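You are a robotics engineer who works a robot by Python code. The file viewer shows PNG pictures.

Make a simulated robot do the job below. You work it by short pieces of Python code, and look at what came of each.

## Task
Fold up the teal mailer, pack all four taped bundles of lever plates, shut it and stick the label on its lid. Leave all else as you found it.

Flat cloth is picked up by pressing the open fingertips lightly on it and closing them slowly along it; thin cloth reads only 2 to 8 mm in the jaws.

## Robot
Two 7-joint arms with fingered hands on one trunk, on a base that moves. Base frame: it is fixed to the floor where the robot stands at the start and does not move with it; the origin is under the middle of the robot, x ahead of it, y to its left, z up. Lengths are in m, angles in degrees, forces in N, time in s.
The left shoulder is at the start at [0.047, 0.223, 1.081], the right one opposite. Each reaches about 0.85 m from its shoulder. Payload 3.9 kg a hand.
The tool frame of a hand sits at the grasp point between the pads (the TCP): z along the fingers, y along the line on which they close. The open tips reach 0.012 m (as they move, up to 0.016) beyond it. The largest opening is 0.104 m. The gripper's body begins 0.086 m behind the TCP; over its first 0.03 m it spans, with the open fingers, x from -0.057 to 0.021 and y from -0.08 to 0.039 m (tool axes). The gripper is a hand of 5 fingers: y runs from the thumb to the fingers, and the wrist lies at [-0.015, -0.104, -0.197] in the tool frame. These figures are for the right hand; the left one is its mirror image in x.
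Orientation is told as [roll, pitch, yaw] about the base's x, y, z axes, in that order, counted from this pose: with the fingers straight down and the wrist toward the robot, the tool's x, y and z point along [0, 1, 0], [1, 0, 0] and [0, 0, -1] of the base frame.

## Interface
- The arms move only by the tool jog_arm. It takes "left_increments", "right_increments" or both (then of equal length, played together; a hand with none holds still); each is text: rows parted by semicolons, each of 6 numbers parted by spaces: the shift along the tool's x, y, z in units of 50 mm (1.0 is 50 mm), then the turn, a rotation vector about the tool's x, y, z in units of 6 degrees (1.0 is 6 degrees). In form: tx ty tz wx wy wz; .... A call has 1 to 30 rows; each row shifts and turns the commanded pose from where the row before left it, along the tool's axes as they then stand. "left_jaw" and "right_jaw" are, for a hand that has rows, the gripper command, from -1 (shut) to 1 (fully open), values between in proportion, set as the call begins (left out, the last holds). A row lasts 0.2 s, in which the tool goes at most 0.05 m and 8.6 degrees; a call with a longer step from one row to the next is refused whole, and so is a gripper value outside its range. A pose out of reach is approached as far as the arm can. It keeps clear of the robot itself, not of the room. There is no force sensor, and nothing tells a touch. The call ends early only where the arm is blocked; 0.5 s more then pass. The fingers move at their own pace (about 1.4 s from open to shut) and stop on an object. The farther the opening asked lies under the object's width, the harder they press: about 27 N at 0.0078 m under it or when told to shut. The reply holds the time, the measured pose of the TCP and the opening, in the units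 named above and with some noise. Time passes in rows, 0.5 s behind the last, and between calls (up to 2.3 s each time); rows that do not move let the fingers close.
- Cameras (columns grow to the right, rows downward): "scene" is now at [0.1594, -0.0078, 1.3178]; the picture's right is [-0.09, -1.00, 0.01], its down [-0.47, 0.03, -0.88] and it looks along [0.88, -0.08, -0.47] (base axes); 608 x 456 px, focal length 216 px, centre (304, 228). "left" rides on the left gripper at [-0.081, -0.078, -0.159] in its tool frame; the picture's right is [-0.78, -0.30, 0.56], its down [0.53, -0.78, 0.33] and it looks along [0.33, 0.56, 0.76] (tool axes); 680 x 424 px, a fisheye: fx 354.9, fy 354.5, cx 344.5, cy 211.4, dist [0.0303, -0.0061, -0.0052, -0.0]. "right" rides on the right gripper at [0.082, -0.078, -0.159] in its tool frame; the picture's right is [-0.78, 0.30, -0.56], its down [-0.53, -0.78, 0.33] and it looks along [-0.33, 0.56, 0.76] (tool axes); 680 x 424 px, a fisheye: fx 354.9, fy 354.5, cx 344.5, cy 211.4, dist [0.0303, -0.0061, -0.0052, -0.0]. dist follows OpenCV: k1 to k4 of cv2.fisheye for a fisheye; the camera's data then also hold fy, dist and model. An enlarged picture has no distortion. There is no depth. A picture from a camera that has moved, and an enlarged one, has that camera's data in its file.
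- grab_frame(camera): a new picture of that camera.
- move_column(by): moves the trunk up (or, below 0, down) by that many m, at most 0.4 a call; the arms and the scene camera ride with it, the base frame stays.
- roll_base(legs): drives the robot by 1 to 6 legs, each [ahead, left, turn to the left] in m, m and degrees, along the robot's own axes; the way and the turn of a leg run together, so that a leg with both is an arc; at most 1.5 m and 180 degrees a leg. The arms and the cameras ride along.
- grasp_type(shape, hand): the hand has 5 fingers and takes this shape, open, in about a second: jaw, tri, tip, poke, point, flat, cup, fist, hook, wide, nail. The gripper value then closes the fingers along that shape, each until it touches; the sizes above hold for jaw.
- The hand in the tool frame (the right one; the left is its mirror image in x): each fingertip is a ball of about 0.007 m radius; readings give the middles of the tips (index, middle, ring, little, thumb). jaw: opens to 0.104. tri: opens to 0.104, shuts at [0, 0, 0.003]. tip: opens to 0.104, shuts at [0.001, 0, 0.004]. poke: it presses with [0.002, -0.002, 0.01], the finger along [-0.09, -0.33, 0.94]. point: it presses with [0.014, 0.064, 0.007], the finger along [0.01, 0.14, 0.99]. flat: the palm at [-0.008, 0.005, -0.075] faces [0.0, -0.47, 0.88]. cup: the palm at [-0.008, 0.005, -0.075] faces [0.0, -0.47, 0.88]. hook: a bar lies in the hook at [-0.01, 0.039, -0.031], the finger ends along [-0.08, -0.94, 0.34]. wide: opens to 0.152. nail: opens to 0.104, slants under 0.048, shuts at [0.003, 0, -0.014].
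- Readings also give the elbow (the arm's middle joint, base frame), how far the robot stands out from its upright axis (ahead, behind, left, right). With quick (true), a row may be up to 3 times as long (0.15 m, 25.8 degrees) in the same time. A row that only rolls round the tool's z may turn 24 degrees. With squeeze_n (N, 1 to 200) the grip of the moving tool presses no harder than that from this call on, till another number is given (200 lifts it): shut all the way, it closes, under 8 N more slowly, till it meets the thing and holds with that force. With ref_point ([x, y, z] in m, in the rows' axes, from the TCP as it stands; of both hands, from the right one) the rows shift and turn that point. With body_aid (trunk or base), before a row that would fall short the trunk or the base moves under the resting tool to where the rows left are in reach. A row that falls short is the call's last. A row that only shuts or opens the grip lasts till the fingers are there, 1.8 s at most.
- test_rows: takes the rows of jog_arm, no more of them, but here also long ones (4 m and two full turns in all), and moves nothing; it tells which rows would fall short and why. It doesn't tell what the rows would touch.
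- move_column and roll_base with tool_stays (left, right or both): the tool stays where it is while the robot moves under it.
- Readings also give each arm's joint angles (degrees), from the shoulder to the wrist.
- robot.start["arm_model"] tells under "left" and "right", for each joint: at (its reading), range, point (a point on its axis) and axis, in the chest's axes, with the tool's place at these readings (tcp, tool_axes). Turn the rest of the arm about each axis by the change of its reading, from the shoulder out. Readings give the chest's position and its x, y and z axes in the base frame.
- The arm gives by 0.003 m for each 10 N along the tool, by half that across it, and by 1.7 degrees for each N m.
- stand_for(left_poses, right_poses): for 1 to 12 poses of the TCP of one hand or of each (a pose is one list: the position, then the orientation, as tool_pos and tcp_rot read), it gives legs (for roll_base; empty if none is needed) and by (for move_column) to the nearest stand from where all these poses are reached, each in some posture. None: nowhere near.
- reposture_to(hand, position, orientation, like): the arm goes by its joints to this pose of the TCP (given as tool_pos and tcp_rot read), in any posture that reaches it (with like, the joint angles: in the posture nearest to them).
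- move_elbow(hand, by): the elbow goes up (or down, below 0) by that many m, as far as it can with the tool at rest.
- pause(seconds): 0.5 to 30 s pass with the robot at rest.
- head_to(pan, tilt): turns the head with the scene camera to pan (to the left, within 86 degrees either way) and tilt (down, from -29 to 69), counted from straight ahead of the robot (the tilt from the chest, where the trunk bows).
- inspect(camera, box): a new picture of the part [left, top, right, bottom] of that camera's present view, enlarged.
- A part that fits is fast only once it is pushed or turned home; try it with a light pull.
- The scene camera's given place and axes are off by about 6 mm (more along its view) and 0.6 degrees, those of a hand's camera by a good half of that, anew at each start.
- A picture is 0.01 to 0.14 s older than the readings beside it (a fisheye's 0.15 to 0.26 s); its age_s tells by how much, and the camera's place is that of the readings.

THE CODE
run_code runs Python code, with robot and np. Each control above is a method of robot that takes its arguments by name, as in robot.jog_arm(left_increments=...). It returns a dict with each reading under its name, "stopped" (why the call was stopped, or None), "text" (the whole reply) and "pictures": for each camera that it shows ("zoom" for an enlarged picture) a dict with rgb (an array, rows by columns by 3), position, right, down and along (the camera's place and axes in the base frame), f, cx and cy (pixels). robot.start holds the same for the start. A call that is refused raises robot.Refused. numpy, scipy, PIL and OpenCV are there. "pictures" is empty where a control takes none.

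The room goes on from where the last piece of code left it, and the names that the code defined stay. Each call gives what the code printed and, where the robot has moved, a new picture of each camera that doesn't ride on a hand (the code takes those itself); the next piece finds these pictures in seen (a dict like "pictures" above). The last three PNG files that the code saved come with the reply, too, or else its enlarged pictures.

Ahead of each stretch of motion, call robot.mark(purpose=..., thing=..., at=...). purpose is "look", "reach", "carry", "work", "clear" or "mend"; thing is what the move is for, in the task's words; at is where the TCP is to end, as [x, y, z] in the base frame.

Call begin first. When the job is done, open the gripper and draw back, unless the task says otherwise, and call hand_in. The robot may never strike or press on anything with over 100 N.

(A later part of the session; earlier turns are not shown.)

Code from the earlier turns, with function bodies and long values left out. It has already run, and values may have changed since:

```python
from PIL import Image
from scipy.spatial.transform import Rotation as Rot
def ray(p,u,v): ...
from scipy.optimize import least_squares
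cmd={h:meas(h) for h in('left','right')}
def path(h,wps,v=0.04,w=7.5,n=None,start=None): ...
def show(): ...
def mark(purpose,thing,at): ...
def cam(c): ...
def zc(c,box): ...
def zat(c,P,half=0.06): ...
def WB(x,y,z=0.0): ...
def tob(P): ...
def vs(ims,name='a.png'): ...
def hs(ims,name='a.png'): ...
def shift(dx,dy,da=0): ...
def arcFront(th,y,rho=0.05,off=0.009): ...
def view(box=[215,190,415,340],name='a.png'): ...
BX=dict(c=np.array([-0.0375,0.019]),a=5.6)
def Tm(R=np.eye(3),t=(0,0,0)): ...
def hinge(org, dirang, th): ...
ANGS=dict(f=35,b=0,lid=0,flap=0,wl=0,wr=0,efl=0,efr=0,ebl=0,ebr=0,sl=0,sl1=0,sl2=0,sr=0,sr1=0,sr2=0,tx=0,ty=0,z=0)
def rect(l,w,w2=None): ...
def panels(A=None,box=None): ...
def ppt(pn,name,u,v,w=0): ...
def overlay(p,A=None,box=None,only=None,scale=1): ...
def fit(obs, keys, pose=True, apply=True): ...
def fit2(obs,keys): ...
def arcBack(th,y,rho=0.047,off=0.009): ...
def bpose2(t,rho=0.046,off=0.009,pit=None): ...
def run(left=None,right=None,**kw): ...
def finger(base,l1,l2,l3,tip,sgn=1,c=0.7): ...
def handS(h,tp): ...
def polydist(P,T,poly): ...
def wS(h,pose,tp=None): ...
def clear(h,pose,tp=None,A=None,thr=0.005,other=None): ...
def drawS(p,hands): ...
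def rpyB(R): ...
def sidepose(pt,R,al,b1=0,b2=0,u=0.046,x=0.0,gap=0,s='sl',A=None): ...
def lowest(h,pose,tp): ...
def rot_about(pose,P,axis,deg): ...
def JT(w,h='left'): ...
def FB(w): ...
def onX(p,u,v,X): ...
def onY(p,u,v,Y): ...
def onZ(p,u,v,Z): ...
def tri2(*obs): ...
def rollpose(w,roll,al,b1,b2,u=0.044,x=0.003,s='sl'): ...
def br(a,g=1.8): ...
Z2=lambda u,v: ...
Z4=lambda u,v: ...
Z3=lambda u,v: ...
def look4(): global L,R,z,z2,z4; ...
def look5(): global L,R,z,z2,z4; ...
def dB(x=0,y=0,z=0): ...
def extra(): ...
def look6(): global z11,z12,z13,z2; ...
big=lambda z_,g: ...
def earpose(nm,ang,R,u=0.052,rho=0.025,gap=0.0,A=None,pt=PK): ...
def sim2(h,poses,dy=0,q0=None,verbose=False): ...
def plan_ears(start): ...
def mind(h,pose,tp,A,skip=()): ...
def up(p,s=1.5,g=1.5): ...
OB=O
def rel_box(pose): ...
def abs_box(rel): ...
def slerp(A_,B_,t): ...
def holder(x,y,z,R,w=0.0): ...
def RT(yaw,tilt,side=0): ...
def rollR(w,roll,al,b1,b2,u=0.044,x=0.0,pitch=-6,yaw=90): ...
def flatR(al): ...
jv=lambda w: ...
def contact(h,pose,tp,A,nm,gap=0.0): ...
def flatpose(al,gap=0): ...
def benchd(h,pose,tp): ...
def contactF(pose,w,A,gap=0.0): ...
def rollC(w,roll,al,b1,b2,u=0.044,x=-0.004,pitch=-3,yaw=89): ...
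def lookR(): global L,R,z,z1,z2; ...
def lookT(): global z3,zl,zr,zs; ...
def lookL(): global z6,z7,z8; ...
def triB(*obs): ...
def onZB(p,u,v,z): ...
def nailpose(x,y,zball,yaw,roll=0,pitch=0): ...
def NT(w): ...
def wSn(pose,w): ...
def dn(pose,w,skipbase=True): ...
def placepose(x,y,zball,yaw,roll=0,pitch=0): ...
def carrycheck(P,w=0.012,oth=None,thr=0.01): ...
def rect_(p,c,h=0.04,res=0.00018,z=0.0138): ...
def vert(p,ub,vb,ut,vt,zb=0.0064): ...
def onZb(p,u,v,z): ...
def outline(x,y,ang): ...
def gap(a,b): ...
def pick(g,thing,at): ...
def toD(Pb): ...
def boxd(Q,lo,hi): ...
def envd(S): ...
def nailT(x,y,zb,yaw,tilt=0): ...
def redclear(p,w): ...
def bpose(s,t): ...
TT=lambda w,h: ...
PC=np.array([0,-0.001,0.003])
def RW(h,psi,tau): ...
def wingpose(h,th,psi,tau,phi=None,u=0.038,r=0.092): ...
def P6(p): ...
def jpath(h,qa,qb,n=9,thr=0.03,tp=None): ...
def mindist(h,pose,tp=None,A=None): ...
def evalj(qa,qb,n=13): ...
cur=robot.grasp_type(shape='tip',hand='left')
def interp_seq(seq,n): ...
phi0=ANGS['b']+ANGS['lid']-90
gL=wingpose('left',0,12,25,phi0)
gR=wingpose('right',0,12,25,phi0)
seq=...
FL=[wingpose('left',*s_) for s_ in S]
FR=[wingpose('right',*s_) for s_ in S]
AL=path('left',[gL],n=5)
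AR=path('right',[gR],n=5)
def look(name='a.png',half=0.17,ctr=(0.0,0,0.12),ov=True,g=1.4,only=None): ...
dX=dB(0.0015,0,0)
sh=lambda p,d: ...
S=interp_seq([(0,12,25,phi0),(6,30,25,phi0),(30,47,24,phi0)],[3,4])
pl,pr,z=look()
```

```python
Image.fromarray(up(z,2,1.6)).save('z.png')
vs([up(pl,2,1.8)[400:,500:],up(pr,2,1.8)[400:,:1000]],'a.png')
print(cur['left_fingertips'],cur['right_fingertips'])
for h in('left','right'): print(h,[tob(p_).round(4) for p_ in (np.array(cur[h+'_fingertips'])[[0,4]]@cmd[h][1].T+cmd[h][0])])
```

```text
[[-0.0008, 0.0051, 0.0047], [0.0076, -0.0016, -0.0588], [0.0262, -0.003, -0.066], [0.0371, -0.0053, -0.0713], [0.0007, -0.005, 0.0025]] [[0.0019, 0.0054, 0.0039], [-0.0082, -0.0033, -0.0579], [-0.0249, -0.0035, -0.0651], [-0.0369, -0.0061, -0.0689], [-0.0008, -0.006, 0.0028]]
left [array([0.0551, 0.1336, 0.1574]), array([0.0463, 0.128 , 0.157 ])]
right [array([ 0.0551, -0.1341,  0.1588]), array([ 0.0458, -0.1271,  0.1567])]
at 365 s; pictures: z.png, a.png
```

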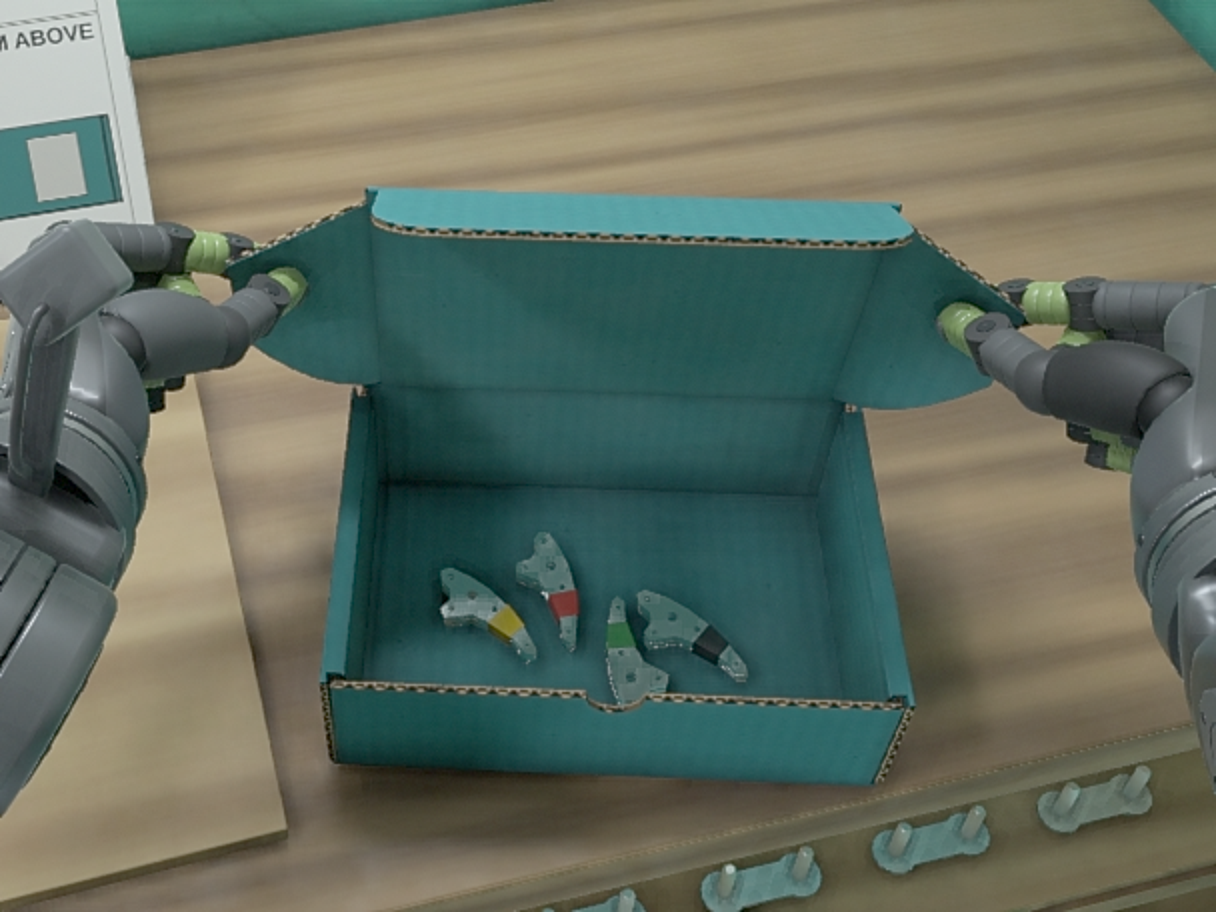

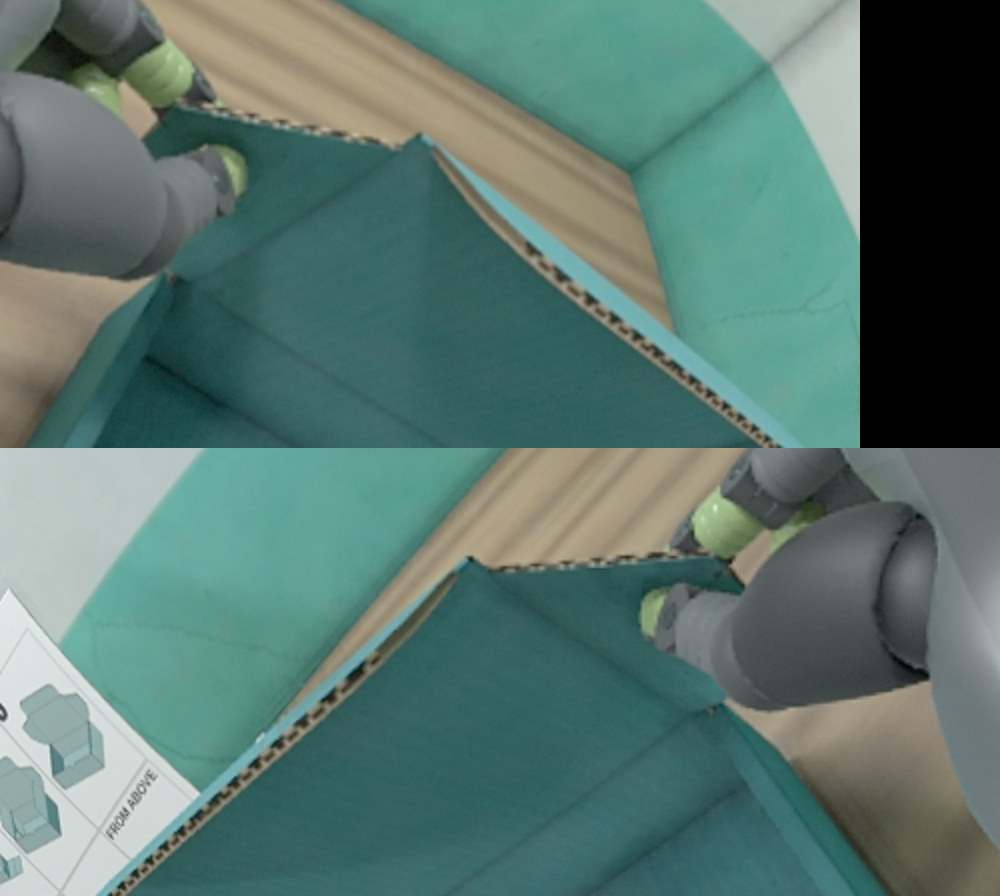

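```python
BX0=dict(BX);A0=dict(ANGS)
obs=OB(z,2,[(367,190,'lid',0.133,0.097),(901,207,'lid',0.133,-0.097),(226,266,'wl',0.055,-0.108),(1024,320,'wr',0.055,0.108),(331,684,'f',0.0645,-0.1045),(904,705,'f',0.0645,0.1045),(335,763,'f',-0.001,-0.1045),(877,784,'f',-0.001,0.1045),(381,384,'lid',0,0.097),(836,401,'lid',0,-0.097)])
obs+=OB(pl,2,[(420+500,135+400,'lid',0.133,0.097),(176+500,104+400,'wl',0.055,-0.108),(174+500,280+400,'lid',0,0.097)])
obs+=OB(pr,2,[(470,558-448+400,'lid',0.133,-0.097),(715,553-448+400,'wr',0.055,0.108),(708,710-448+400,'lid',0,-0.097)])
fit2(obs,['lid','wl','wr','ty'])
print(BX)
pn=panels()
for h,nm in(('left','wl'),('right','wr')):
    T=np.linalg.inv(pn[nm][0]);print(h,[(T@np.r_[p_,1])[:3].round(4) for p_ in (np.array(cur[h+'_fingertips'])[[0,4]]@cmd[h][1].T+cmd[h][0])])
Image.fromarray(overlay({**z,'rgb':br(z['rgb'],1.4)},scale=1.5)).save('z.png')
```

```text
shift [ 4.1 -4.   1.8] {'lid': 8.789, 'wl': 18.236, 'wr': 32.289, 'ty': -1.074} res [1.  1.5 1.6 2.5 1.1 0.7 2.3 3.4 1.2 1.4 2.  1.5 6.9 2.4 2.4 4.6]
{'c': array([-0.0825,  0.1192]), 'a': np.float64(-16.225159782050717)}
left [array([ 0.0373, -0.0908, -0.0071]), array([ 0.035 , -0.0914,  0.0031])]
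right [array([ 0.0373,  0.0931, -0.0083]), array([0.0362, 0.0923, 0.0034])]
at 365 s; pictures: z.png
```

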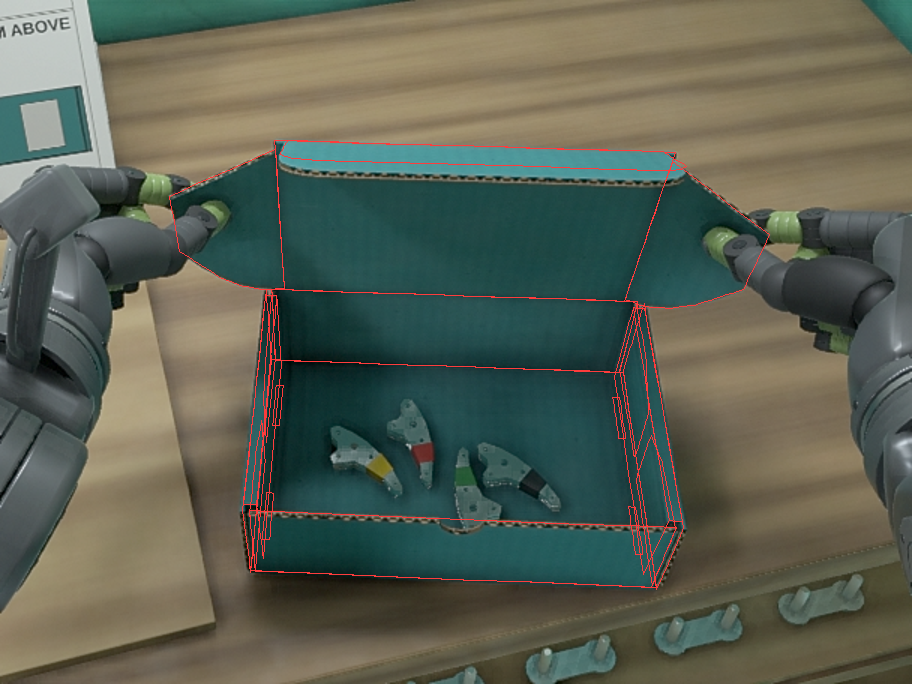

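```python
ANGS['ty']=0
UU=0.0365
def wp(h,s_,d=None):
    p_=wingpose(h,*s_,u=UU);return p_ if d is None else (p_[0]+d,p_[1])
S=interp_seq([(25,47,24,5),(60,60,22,5),(96,70,20,6)],[4,5])
FL=[wp('left',s_) for s_ in S];FR=[wp('right',s_) for s_ in S]
# blend from present commanded poses
def blend(h,F,p0,k=4):
    dp=cmd[h][0]-p0[0];dr=Rot.from_matrix(cmd[h][1]@p0[1].T).as_rotvec()
    print(h,'offset',((tob(cmd[h][0])-tob(p0[0]))*1000).round(1),np.degrees(dr).round(1))
    return [(p+dp*max(0,1-(i+1)/k),Rot.from_rotvec(dr*max(0,1-(i+1)/k)).as_matrix()@R) for i,(p,R) in enumerate(F)]
FL=blend('left',FL,wp('left',(25,47,24,5)),6);FR=blend('right',FR,wp('right',(25,47,24,5)),6)
A={'wl':96,'wr':96,'lid':6+90-ANGS['b']}
print(clear('left',FL[-1],cur['left_fingertips'],A,thr=0.008,other=wS('right',FR[-1])))
run(left=FL,right=FR,test=True)
```

```text
left offset [-0.6  1.1  0.4] [ 0.   0.  -1.8]
right offset [-8.8  1.4  0.4] [-0.   0.  -1.8]
['wl-t3 -6', 'wl-i3 -3']
left n 9 end q [  8. -12. -42. 108. -57. -66. 123.] maxerr 0.0000 q6min -66.0 elbow Y min 0.429 z min 0.068
right n 9 end q [ -9. -18.  -4. 131. -47. -49. 101.] maxerr 0.0000 q6min -56.0 elbow Y min 0.025 z min 0.060
every row is in reach
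left fingertips at the last pose, as now bent (base frame): [[0.669, 0.242, 0.957], [0.608, 0.256, 0.97], [0.596, 0.259, 0.955], [0.587, 0.261, 0.946], [0.663, 0.233, 0.955]]
right fingertips at the last pose, as now bent (base frame): [[0.668, 0.043, 0.958], [0.607, 0.03, 0.97], [0.595, 0.027, 0.956], [0.586, 0.026, 0.947], [0.662, 0.053, 0.955]]
at 365 s; pictures: scene
```

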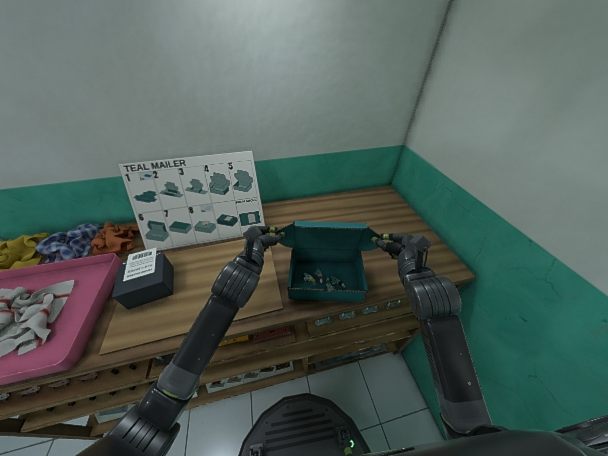

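```python
mark('work','wings of the mailer lid',FR[-1][0])
run(left=FL,right=FR,squeeze_n=16,quiet=True)
ANGS.update(wl=96,wr=96,lid=6+90-ANGS['b'])
pl,pr,z=look();show();print(extra())
```

```text
left B [-0.0341  0.2057  0.1552] err mm [-1.   0.7 -0.1] deg 0.4 w 0.0009 q [20.3, -1.1, -53.7, 108.1, -49.2, -79.7, 133.4] elb [-0.37  0.48  0.08]
right B [-0.0886  0.0193  0.1565] err mm [-1.7 -1.   1.2] deg 0.6 w 0.0 q [-6.0, -0.4, -14.3, 131.4, -49.5, -64.5, 116.3] elb [-0.55  0.08  0.06]
['time_s: 366.8']
at 367 s; pictures: scene, a.png, z.png
```

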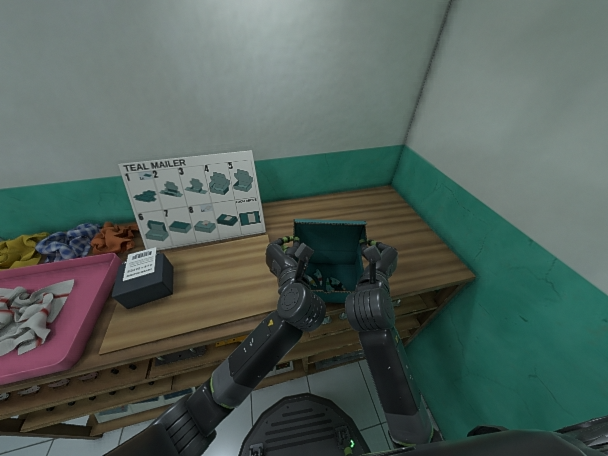

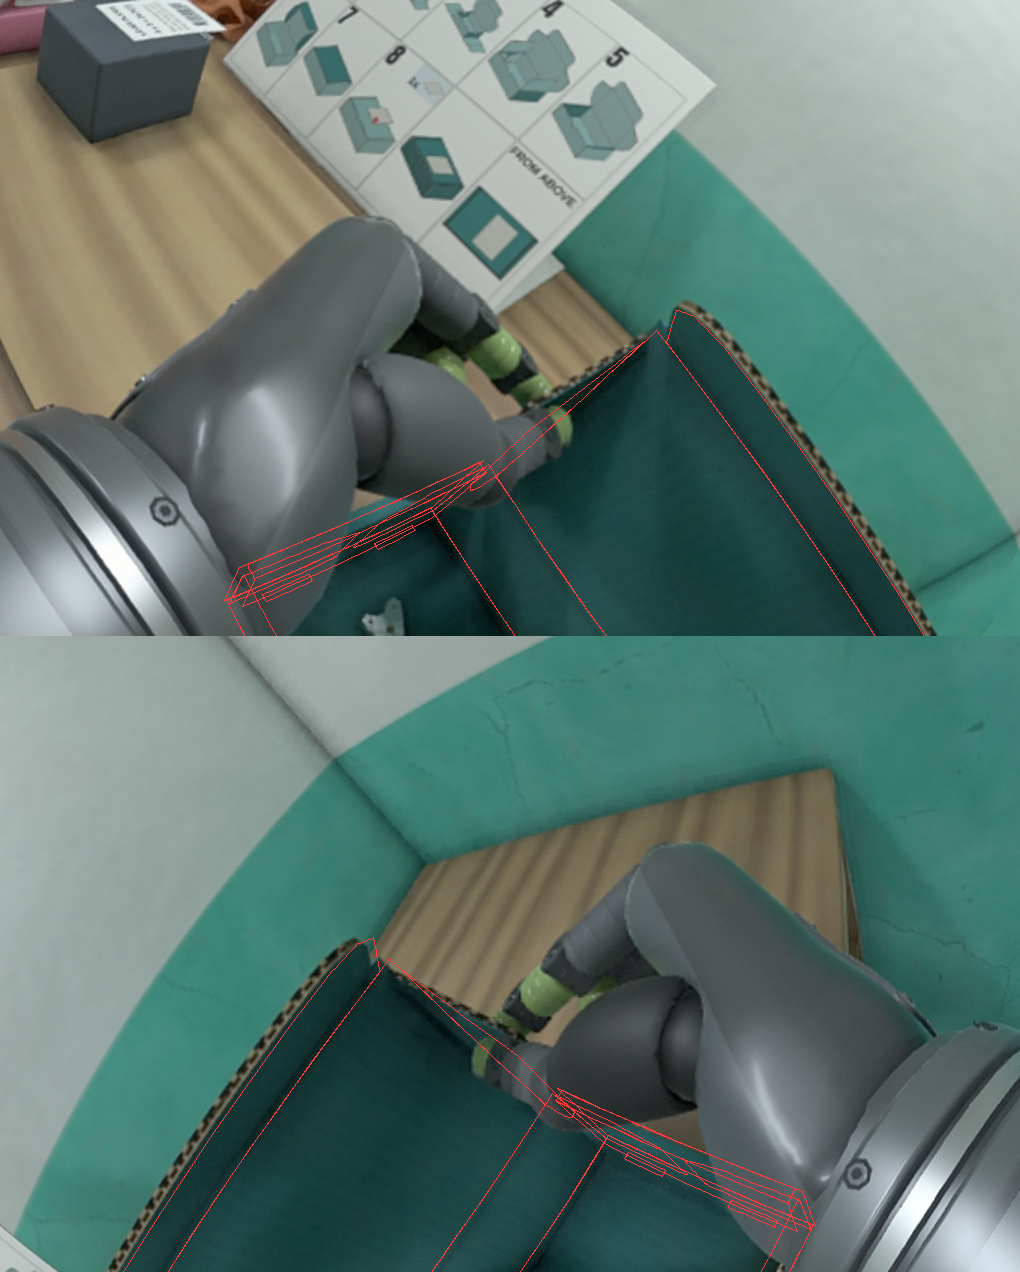

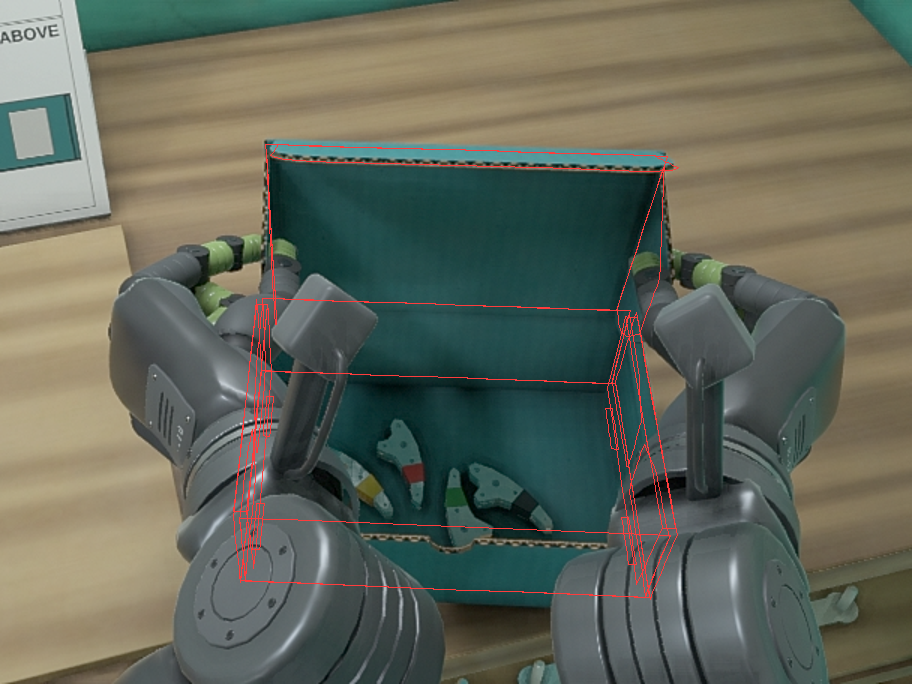

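```python
zl=zat('scene',WB(0.03,0.095,0.15),0.06);zr=zat('scene',WB(0.03,-0.095,0.15),0.06)
hl=zc('left',[300,180,500,360]);hr=zc('right',[210,180,410,360])
Image.fromarray(np.hstack([overlay({**zl,'rgb':br(zl['rgb'],1.8)},only=['lid','wl','wr'],scale=1.3),overlay({**zr,'rgb':br(zr['rgb'],1.8)},only=['lid','wl','wr'],scale=1.3)])).save('a.png')
Image.fromarray(np.hstack([up(hl,1.3,1.9),up(hr,1.3,1.9)])).save('b.png')
Image.fromarray(up(z,2,1.7)).save('z.png')
print(zl['rgb'].shape,zr['rgb'].shape,hl['rgb'].shape,hr['rgb'].shape)
for h in('left','right'): print(h,[tob(p_).round(4) for p_ in (np.array(cur[h+'_fingertips'])[[0,4]]@cmd[h][1].T+cmd[h][0])])
```

```text
(456, 608, 3) (456, 608, 3) (680, 680, 3) (680, 680, 3)
left [array([0.0304, 0.1014, 0.1564]), array([0.0244, 0.0892, 0.1577])]
right [array([ 0.0302, -0.1003,  0.1556]), array([ 0.0243, -0.0879,  0.1555])]
at 367 s; pictures: a.png, b.png, z.png
```

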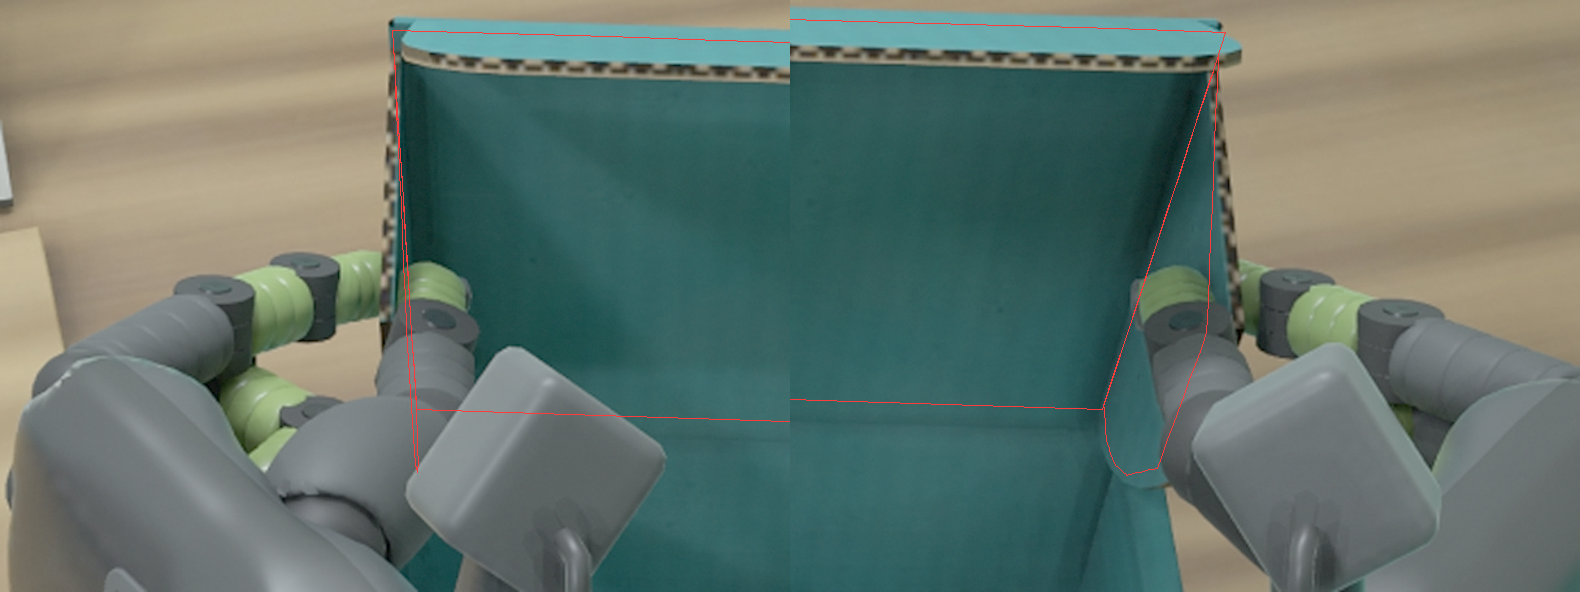

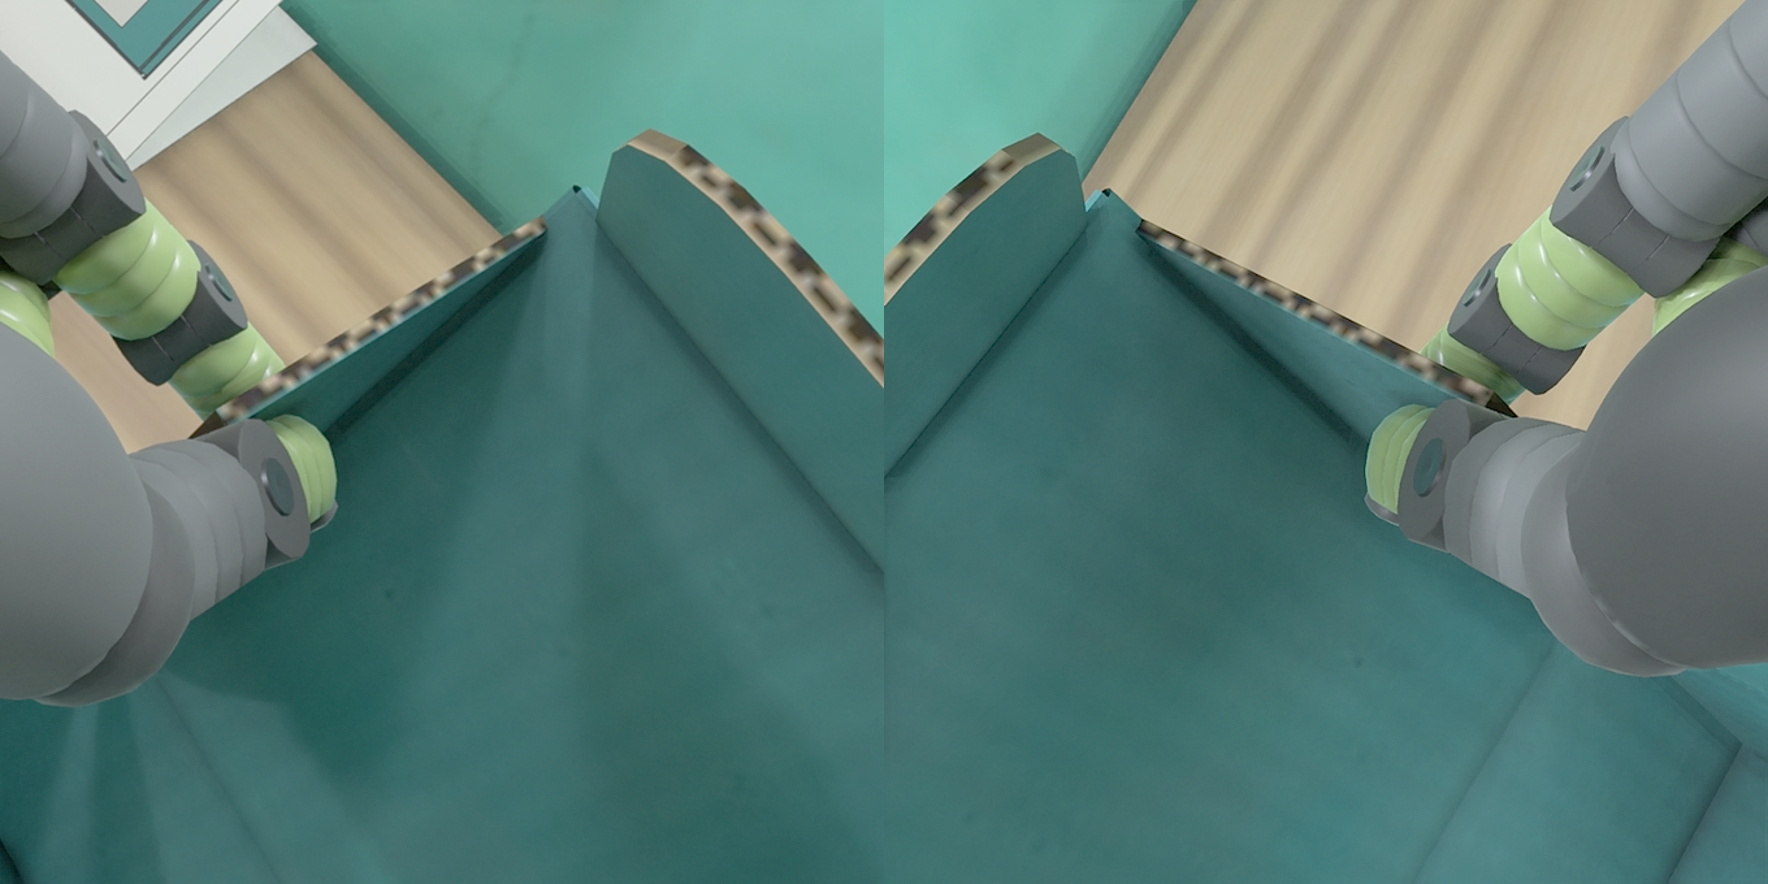

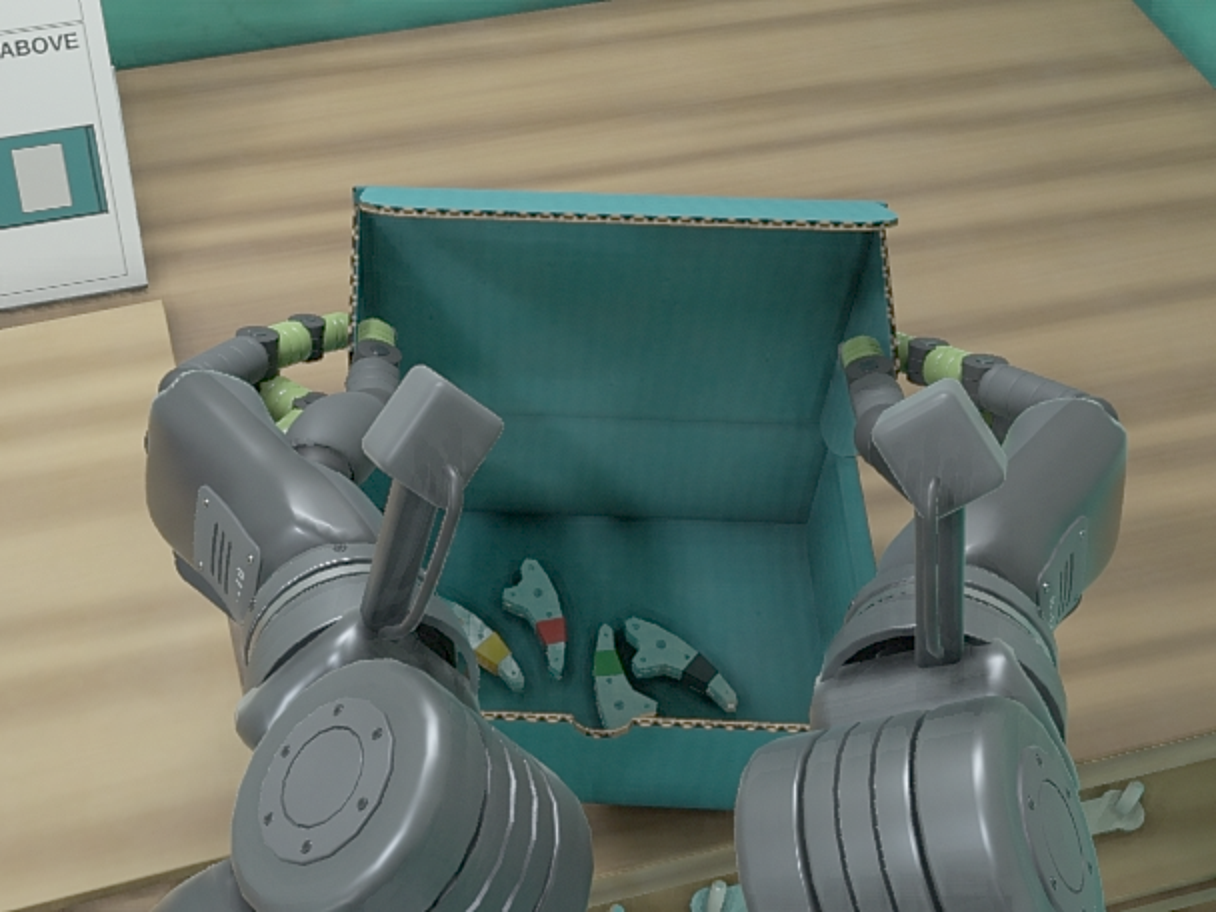

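```python
def fit3(obs,keys,w=-0.0011,pri=0.005,apply=True):
    sc={k:(0.001 if k=='z' else 1) for k in keys}
    def unpack(x):
        A=dict(ANGS);A.update({k:v*sc[k] for k,v in zip(keys,x[3:])});return A,dict(c=BX['c']+x[:2]*0.001,a=BX['a']+x[2])
    x0=np.r_[0,0,0,[ANGS[k]/sc[k] for k in keys]]
    def f(x):
        A,b=unpack(x);pn=panels(A,b);r=[]
        for p,u,v,k,a,bb in obs:
            o,d=ray(p,u,v);r+=list(np.cross(d,ppt(pn,k,a,bb,w)-o)*1000)
        return np.r_[r,(x-x0)*pri]
    s=least_squares(f,x0);A,b=unpack(s.x)
    print('shift',s.x[:3].round(1),{k:round(float(A[k]),3) for k in keys},'res',np.linalg.norm(s.fun[:3*len(obs)].reshape(-1,3),axis=1).round(1))
    if apply:ANGS.update(A);BX.update(b)
obs=OB(zl,1.3,[(392,22,'lid',0.133,0.097),(385,320,'wl',0.055,-0.108)])+OB(zr,1.3,[(1221-790,25,'lid',0.133,-0.097),(1238-790,328,'wr',0.055,0.108)])
obs+=OB(hl,1.3,[(577,188,'lid',0.133,0.097),(545,225,'wl',0,-0.126),(228,412,'wl',0.055,-0.108)])+OB(hr,1.3,[(1107-884,190,'lid',0.133,-0.097),(1142-884,228,'wr',0,0.126),(1490-884,395,'wr',0.055,0.108)])
obs+=OB(z,2,[(574,720,'f',0.0645,-0.0112),(633,723,'f',0.0645,0.0112),(806,522,'base',0.0675,-0.099)])
BX1=dict(BX)
fit3(obs,['lid','wl','wr','ty'])
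print(BX)
pn=panels()
for h,nm in(('left','wl'),('right','wr')):
    T=np.linalg.inv(pn[nm][0]);print(h,[(T@np.r_[p_,1])[:3].round(4) for p_ in (np.array(cur[h+'_fingertips'])[[0,4]]@cmd[h][1].T+cmd[h][0])])
Image.fromarray(overlay({**z,'rgb':br(z['rgb'],1.4)},scale=2)).save('z.png')
```

```text
shift [-4.6  2.4  0. ] {'lid': 4.559, 'wl': 93.382, 'wr': 90.773, 'ty': -1.022} res [1.4 1.2 1.4 1.4 0.8 1.9 1.5 1.4 3.2 0.7 1.  0.2 1.4]
{'c': array([-0.0871,  0.1216]), 'a': np.float64(-16.20426202333271)}
left [array([ 0.0301, -0.0901, -0.0052]), array([ 0.0367, -0.0917,  0.0067])]
right [array([ 0.0306,  0.0893, -0.0048]), array([0.0367, 0.0895, 0.0076])]
at 367 s; pictures: z.png
```

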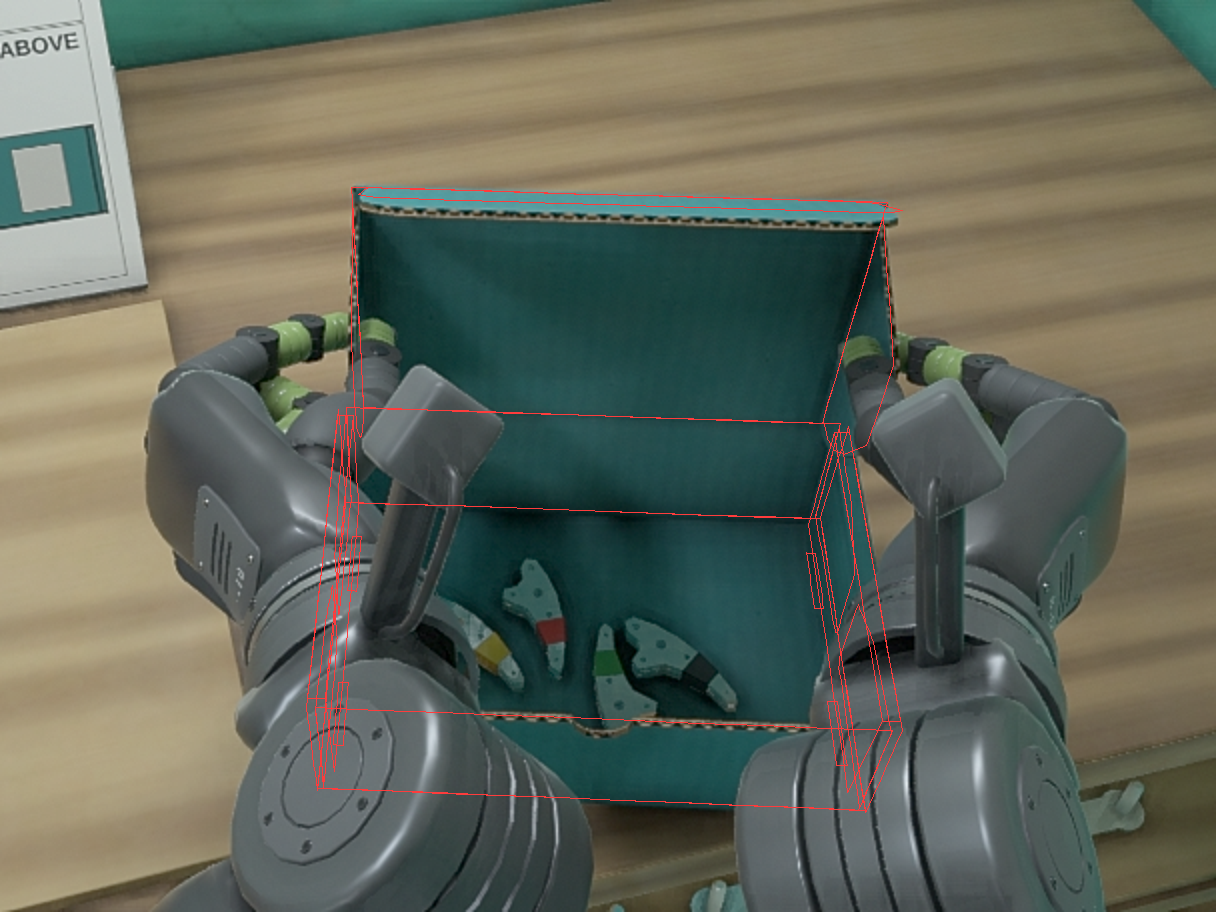

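```python
def edgefit(key,pts,panel,u,rng):
    best=[]
    for a_ in rng:
        pn=panels({**ANGS,key:a_});P0=ppt(pn,panel,u,-0.05,-0.0011);P1=ppt(pn,panel,u,0.05,-0.0011);e=(P1-P0)/np.linalg.norm(P1-P0);r=[]
        for p,uu,vv in pts:
            o,d=ray(p,uu,vv);n=np.cross(d,e);n/=np.linalg.norm(n);r.append((P0-o)@n*1000)
        best.append((np.sum(np.square(r)),a_,np.round(r,1)))
    return min(best,key=lambda t:t[0])
print(edgefit('flap',[(zl,600/1.3,70/1.3),(zr,210/1.3,57/1.3),(hl,800/1.3,265/1.3),(hr,(930-884)/1.3,232/1.3)],'flap',0.0595,np.arange(35,75,0.5)))
ANGS['flap']=53
def hingeL():
    pn=panels();a=ppt(pn,'lid',0,0.097);b=ppt(pn,'lid',0,-0.097);return (a+b)/2,(b-a)/np.linalg.norm(b-a)
H0,HA=hingeL();phi1=ANGS['b']+ANGS['lid']-90;print(tob(H0),phi1)
P0w={h:cmd[h][0]+cmd[h][1]@PC for h in('left','right')}
def lower(h,dphi,tau,psi=70,inw=0.002,back=0.0,dz=0):
    s=1 if h=='left' else -1
    P=H0+Rot.from_rotvec(HA*np.radians(dphi)).as_matrix()@(P0w[h]-H0)+dB(back,-s*inw,dz);R_=RW(h,psi,tau);return (P-R_@PC,R_)
for dphi,tau in((0,20),(10,20),(20,20),(30,20),(38,20),(46,20),(46,15),(46,25),(52,15),(52,10)):
    A={'wl':95,'wr':95,'lid':ANGS['lid']+dphi,'ty':0}
    a_=lower('left',dphi,tau);b_=lower('right',dphi,tau)
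    print(dphi,tau,tob(a_[0]).round(3),[c for c in clear('left',a_,cur['left_fingertips'],A,thr=0.012,other=wS('right',b_)) if not c.startswith('wl')])
```

```text
(np.float64(1.5658648935778805), np.float64(52.5), array([ 0.9,  0.5, -0.4, -0.6]))
[0.0704 0.     0.0679] 1.8539051854653792
0 20 [0.029 0.093 0.155] ['OTHER wrist-wrist 23']
10 20 [0.014 0.093 0.147] ['OTHER wrist-wrist 23']
20 20 [0.001 0.093 0.137] ['OTHER wrist-wrist 23']
30 20 [-0.009  0.093  0.124] ['OTHER wrist-wrist 23']
38 20 [-0.016  0.093  0.113] ['OTHER wrist-wrist 23']
46 20 [-0.022  0.093  0.101] ['flap-t1 5', 'flap-t2 12', 'OTHER wrist-wrist 23']
46 15 [-0.022  0.093  0.1  ] ['f-l2 11', 'f-l3 11', 'flap-t1 11', 'sl-l2 9', 'sl-l3 9', 'sl1-r2 11', 'sl1-r3 11']
46 25 [-0.021  0.093  0.101] ['flap-t1 -1', 'flap-t2 8', 'OTHER wrist-wrist 19']
52 15 [-0.024  0.093  0.091] ['f-r2 5', 'f-r3 5', 'efl-r2 8', 'efl-r3 8', 'flap-t1 3', 'flap-t2 10', 'sl-r2 4', 'sl-r3 5', 'sl1-r2 4', 'sl1-r3 6', 'sl2-r2 8', 'sl2-r3 8']
52 10 [-0.024  0.093  0.09 ] ['f-r2 1', 'f-r3 1', 'efl-r2 3', 'efl-r3 3', 'flap-t1 10', 'sl-r2 0', 'sl-r3 0', 'sl1-r2 2', 'sl1-r3 2', 'sl2-r2 5', 'sl2-r3 5']
at 367 s; pictures: none, as the robot has not moved
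```

```python
st=[(1,20,69,0.0015,0),(5,20,68.5,0.0022,-0.0003),(11,19.5,68,0.0022,-0.0006),(18,19,68,0.0022,-0.0008),(24,18.5,68,0.0022,-0.0008),(27,18.3,68,0.0022,-0.0008)]
FL=[lower('left',*s_) for s_ in st];FR=[lower('right',*s_) for s_ in st]
mark('work','lid of the teal mailer',lower('right',45,17.5)[0])
run(left=FL,right=FR,squeeze_n=22,quiet=True)
L0=ANGS['lid'];ANGS.update(wl=95,wr=95,lid=L0+27-1,ty=0)
pl,pr,z=look(only=['lid','wl','wr','flap','f','b']);show();print(extra())
```

```text
left B [-0.0669  0.2157  0.132 ] err mm [1.1 2.8 4.1] deg 1.3 w 0.0013 q [14.8, 3.3, -57.2, 111.0, -54.1, -77.1, 138.8] elb [-0.4   0.51  0.07]
right B [-0.122   0.0295  0.1333] err mm [-1.4 -2.8  5.4] deg 1.3 w 0.0 q [-12.1, 11.7, -22.1, 132.6, -54.6, -66.5, 133.1] elb [-0.58  0.02  0.07]
['time_s: 368.5']
at 369 s; pictures: scene, a.png, z.png
```

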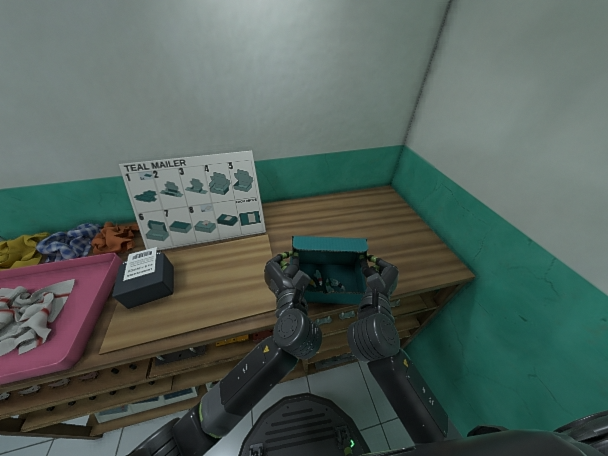

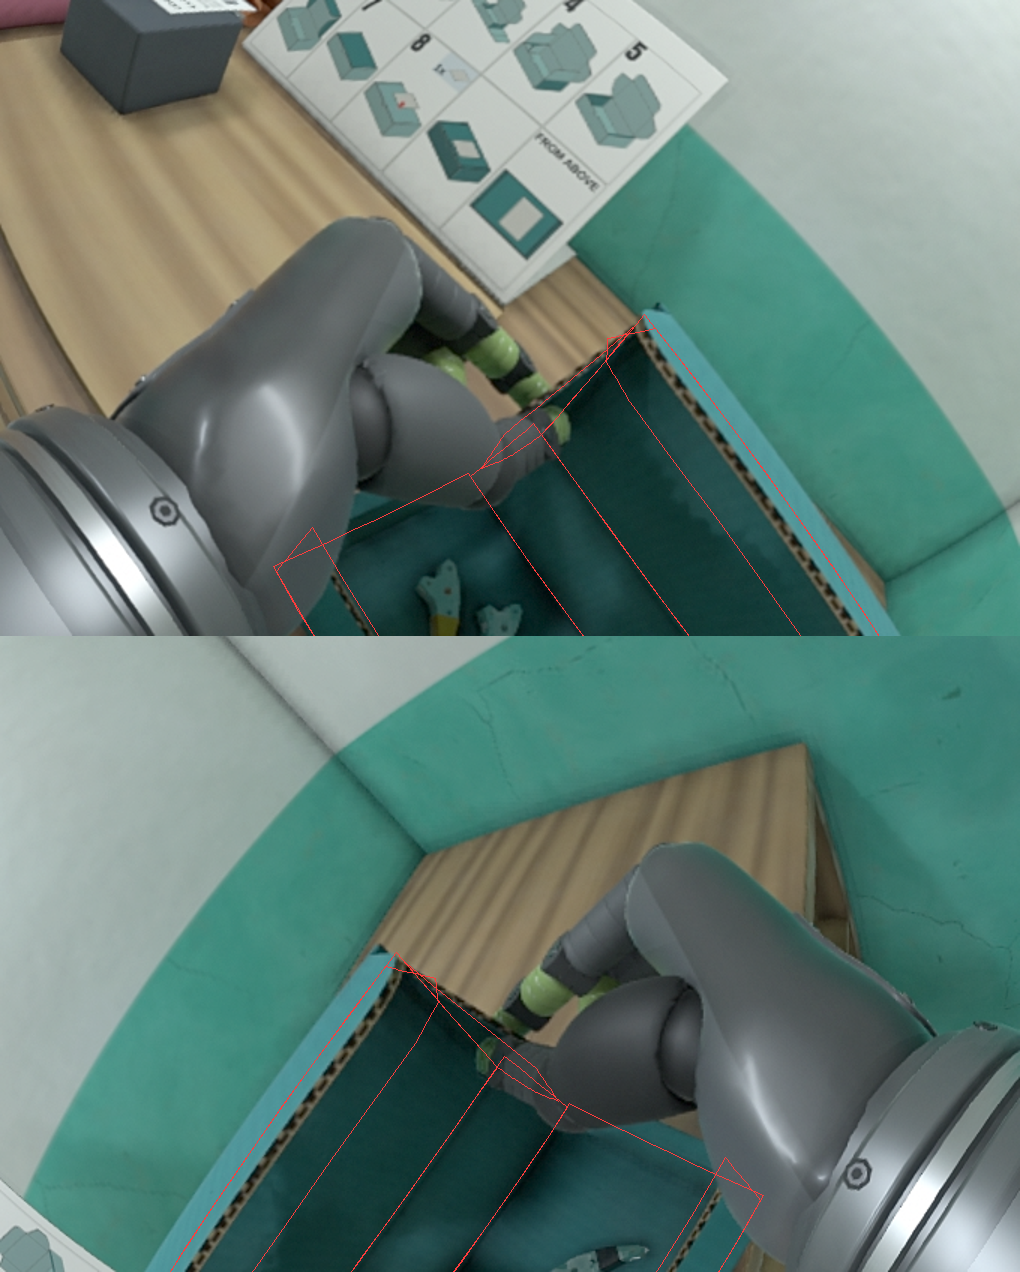

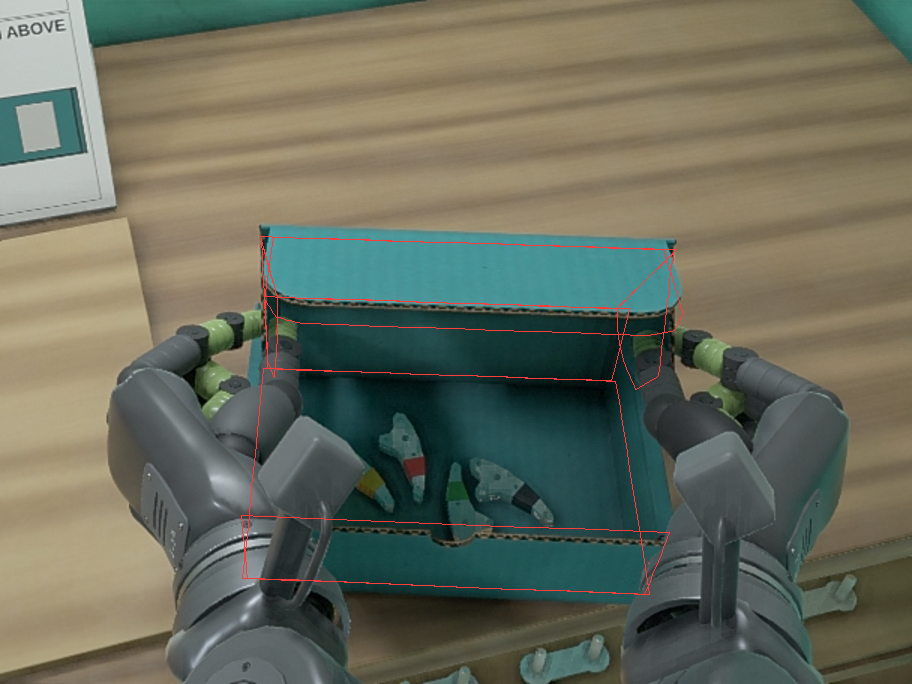

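```python
zl=zat('scene',WB(0.02,0.095,0.11),0.06);zr=zat('scene',WB(0.02,-0.095,0.11),0.06)
hl=zc('left',[280,190,480,370]);hr=zc('right',[220,190,420,370])
Image.fromarray(np.hstack([up(zl,1.3,2),up(zr,1.3,2)])).save('a.png')
Image.fromarray(np.hstack([up(hl,1.2,2.1),up(hr,1.2,2.1)])).save('b.png')
```

```text
at 369 s; pictures: a.png, b.png
```

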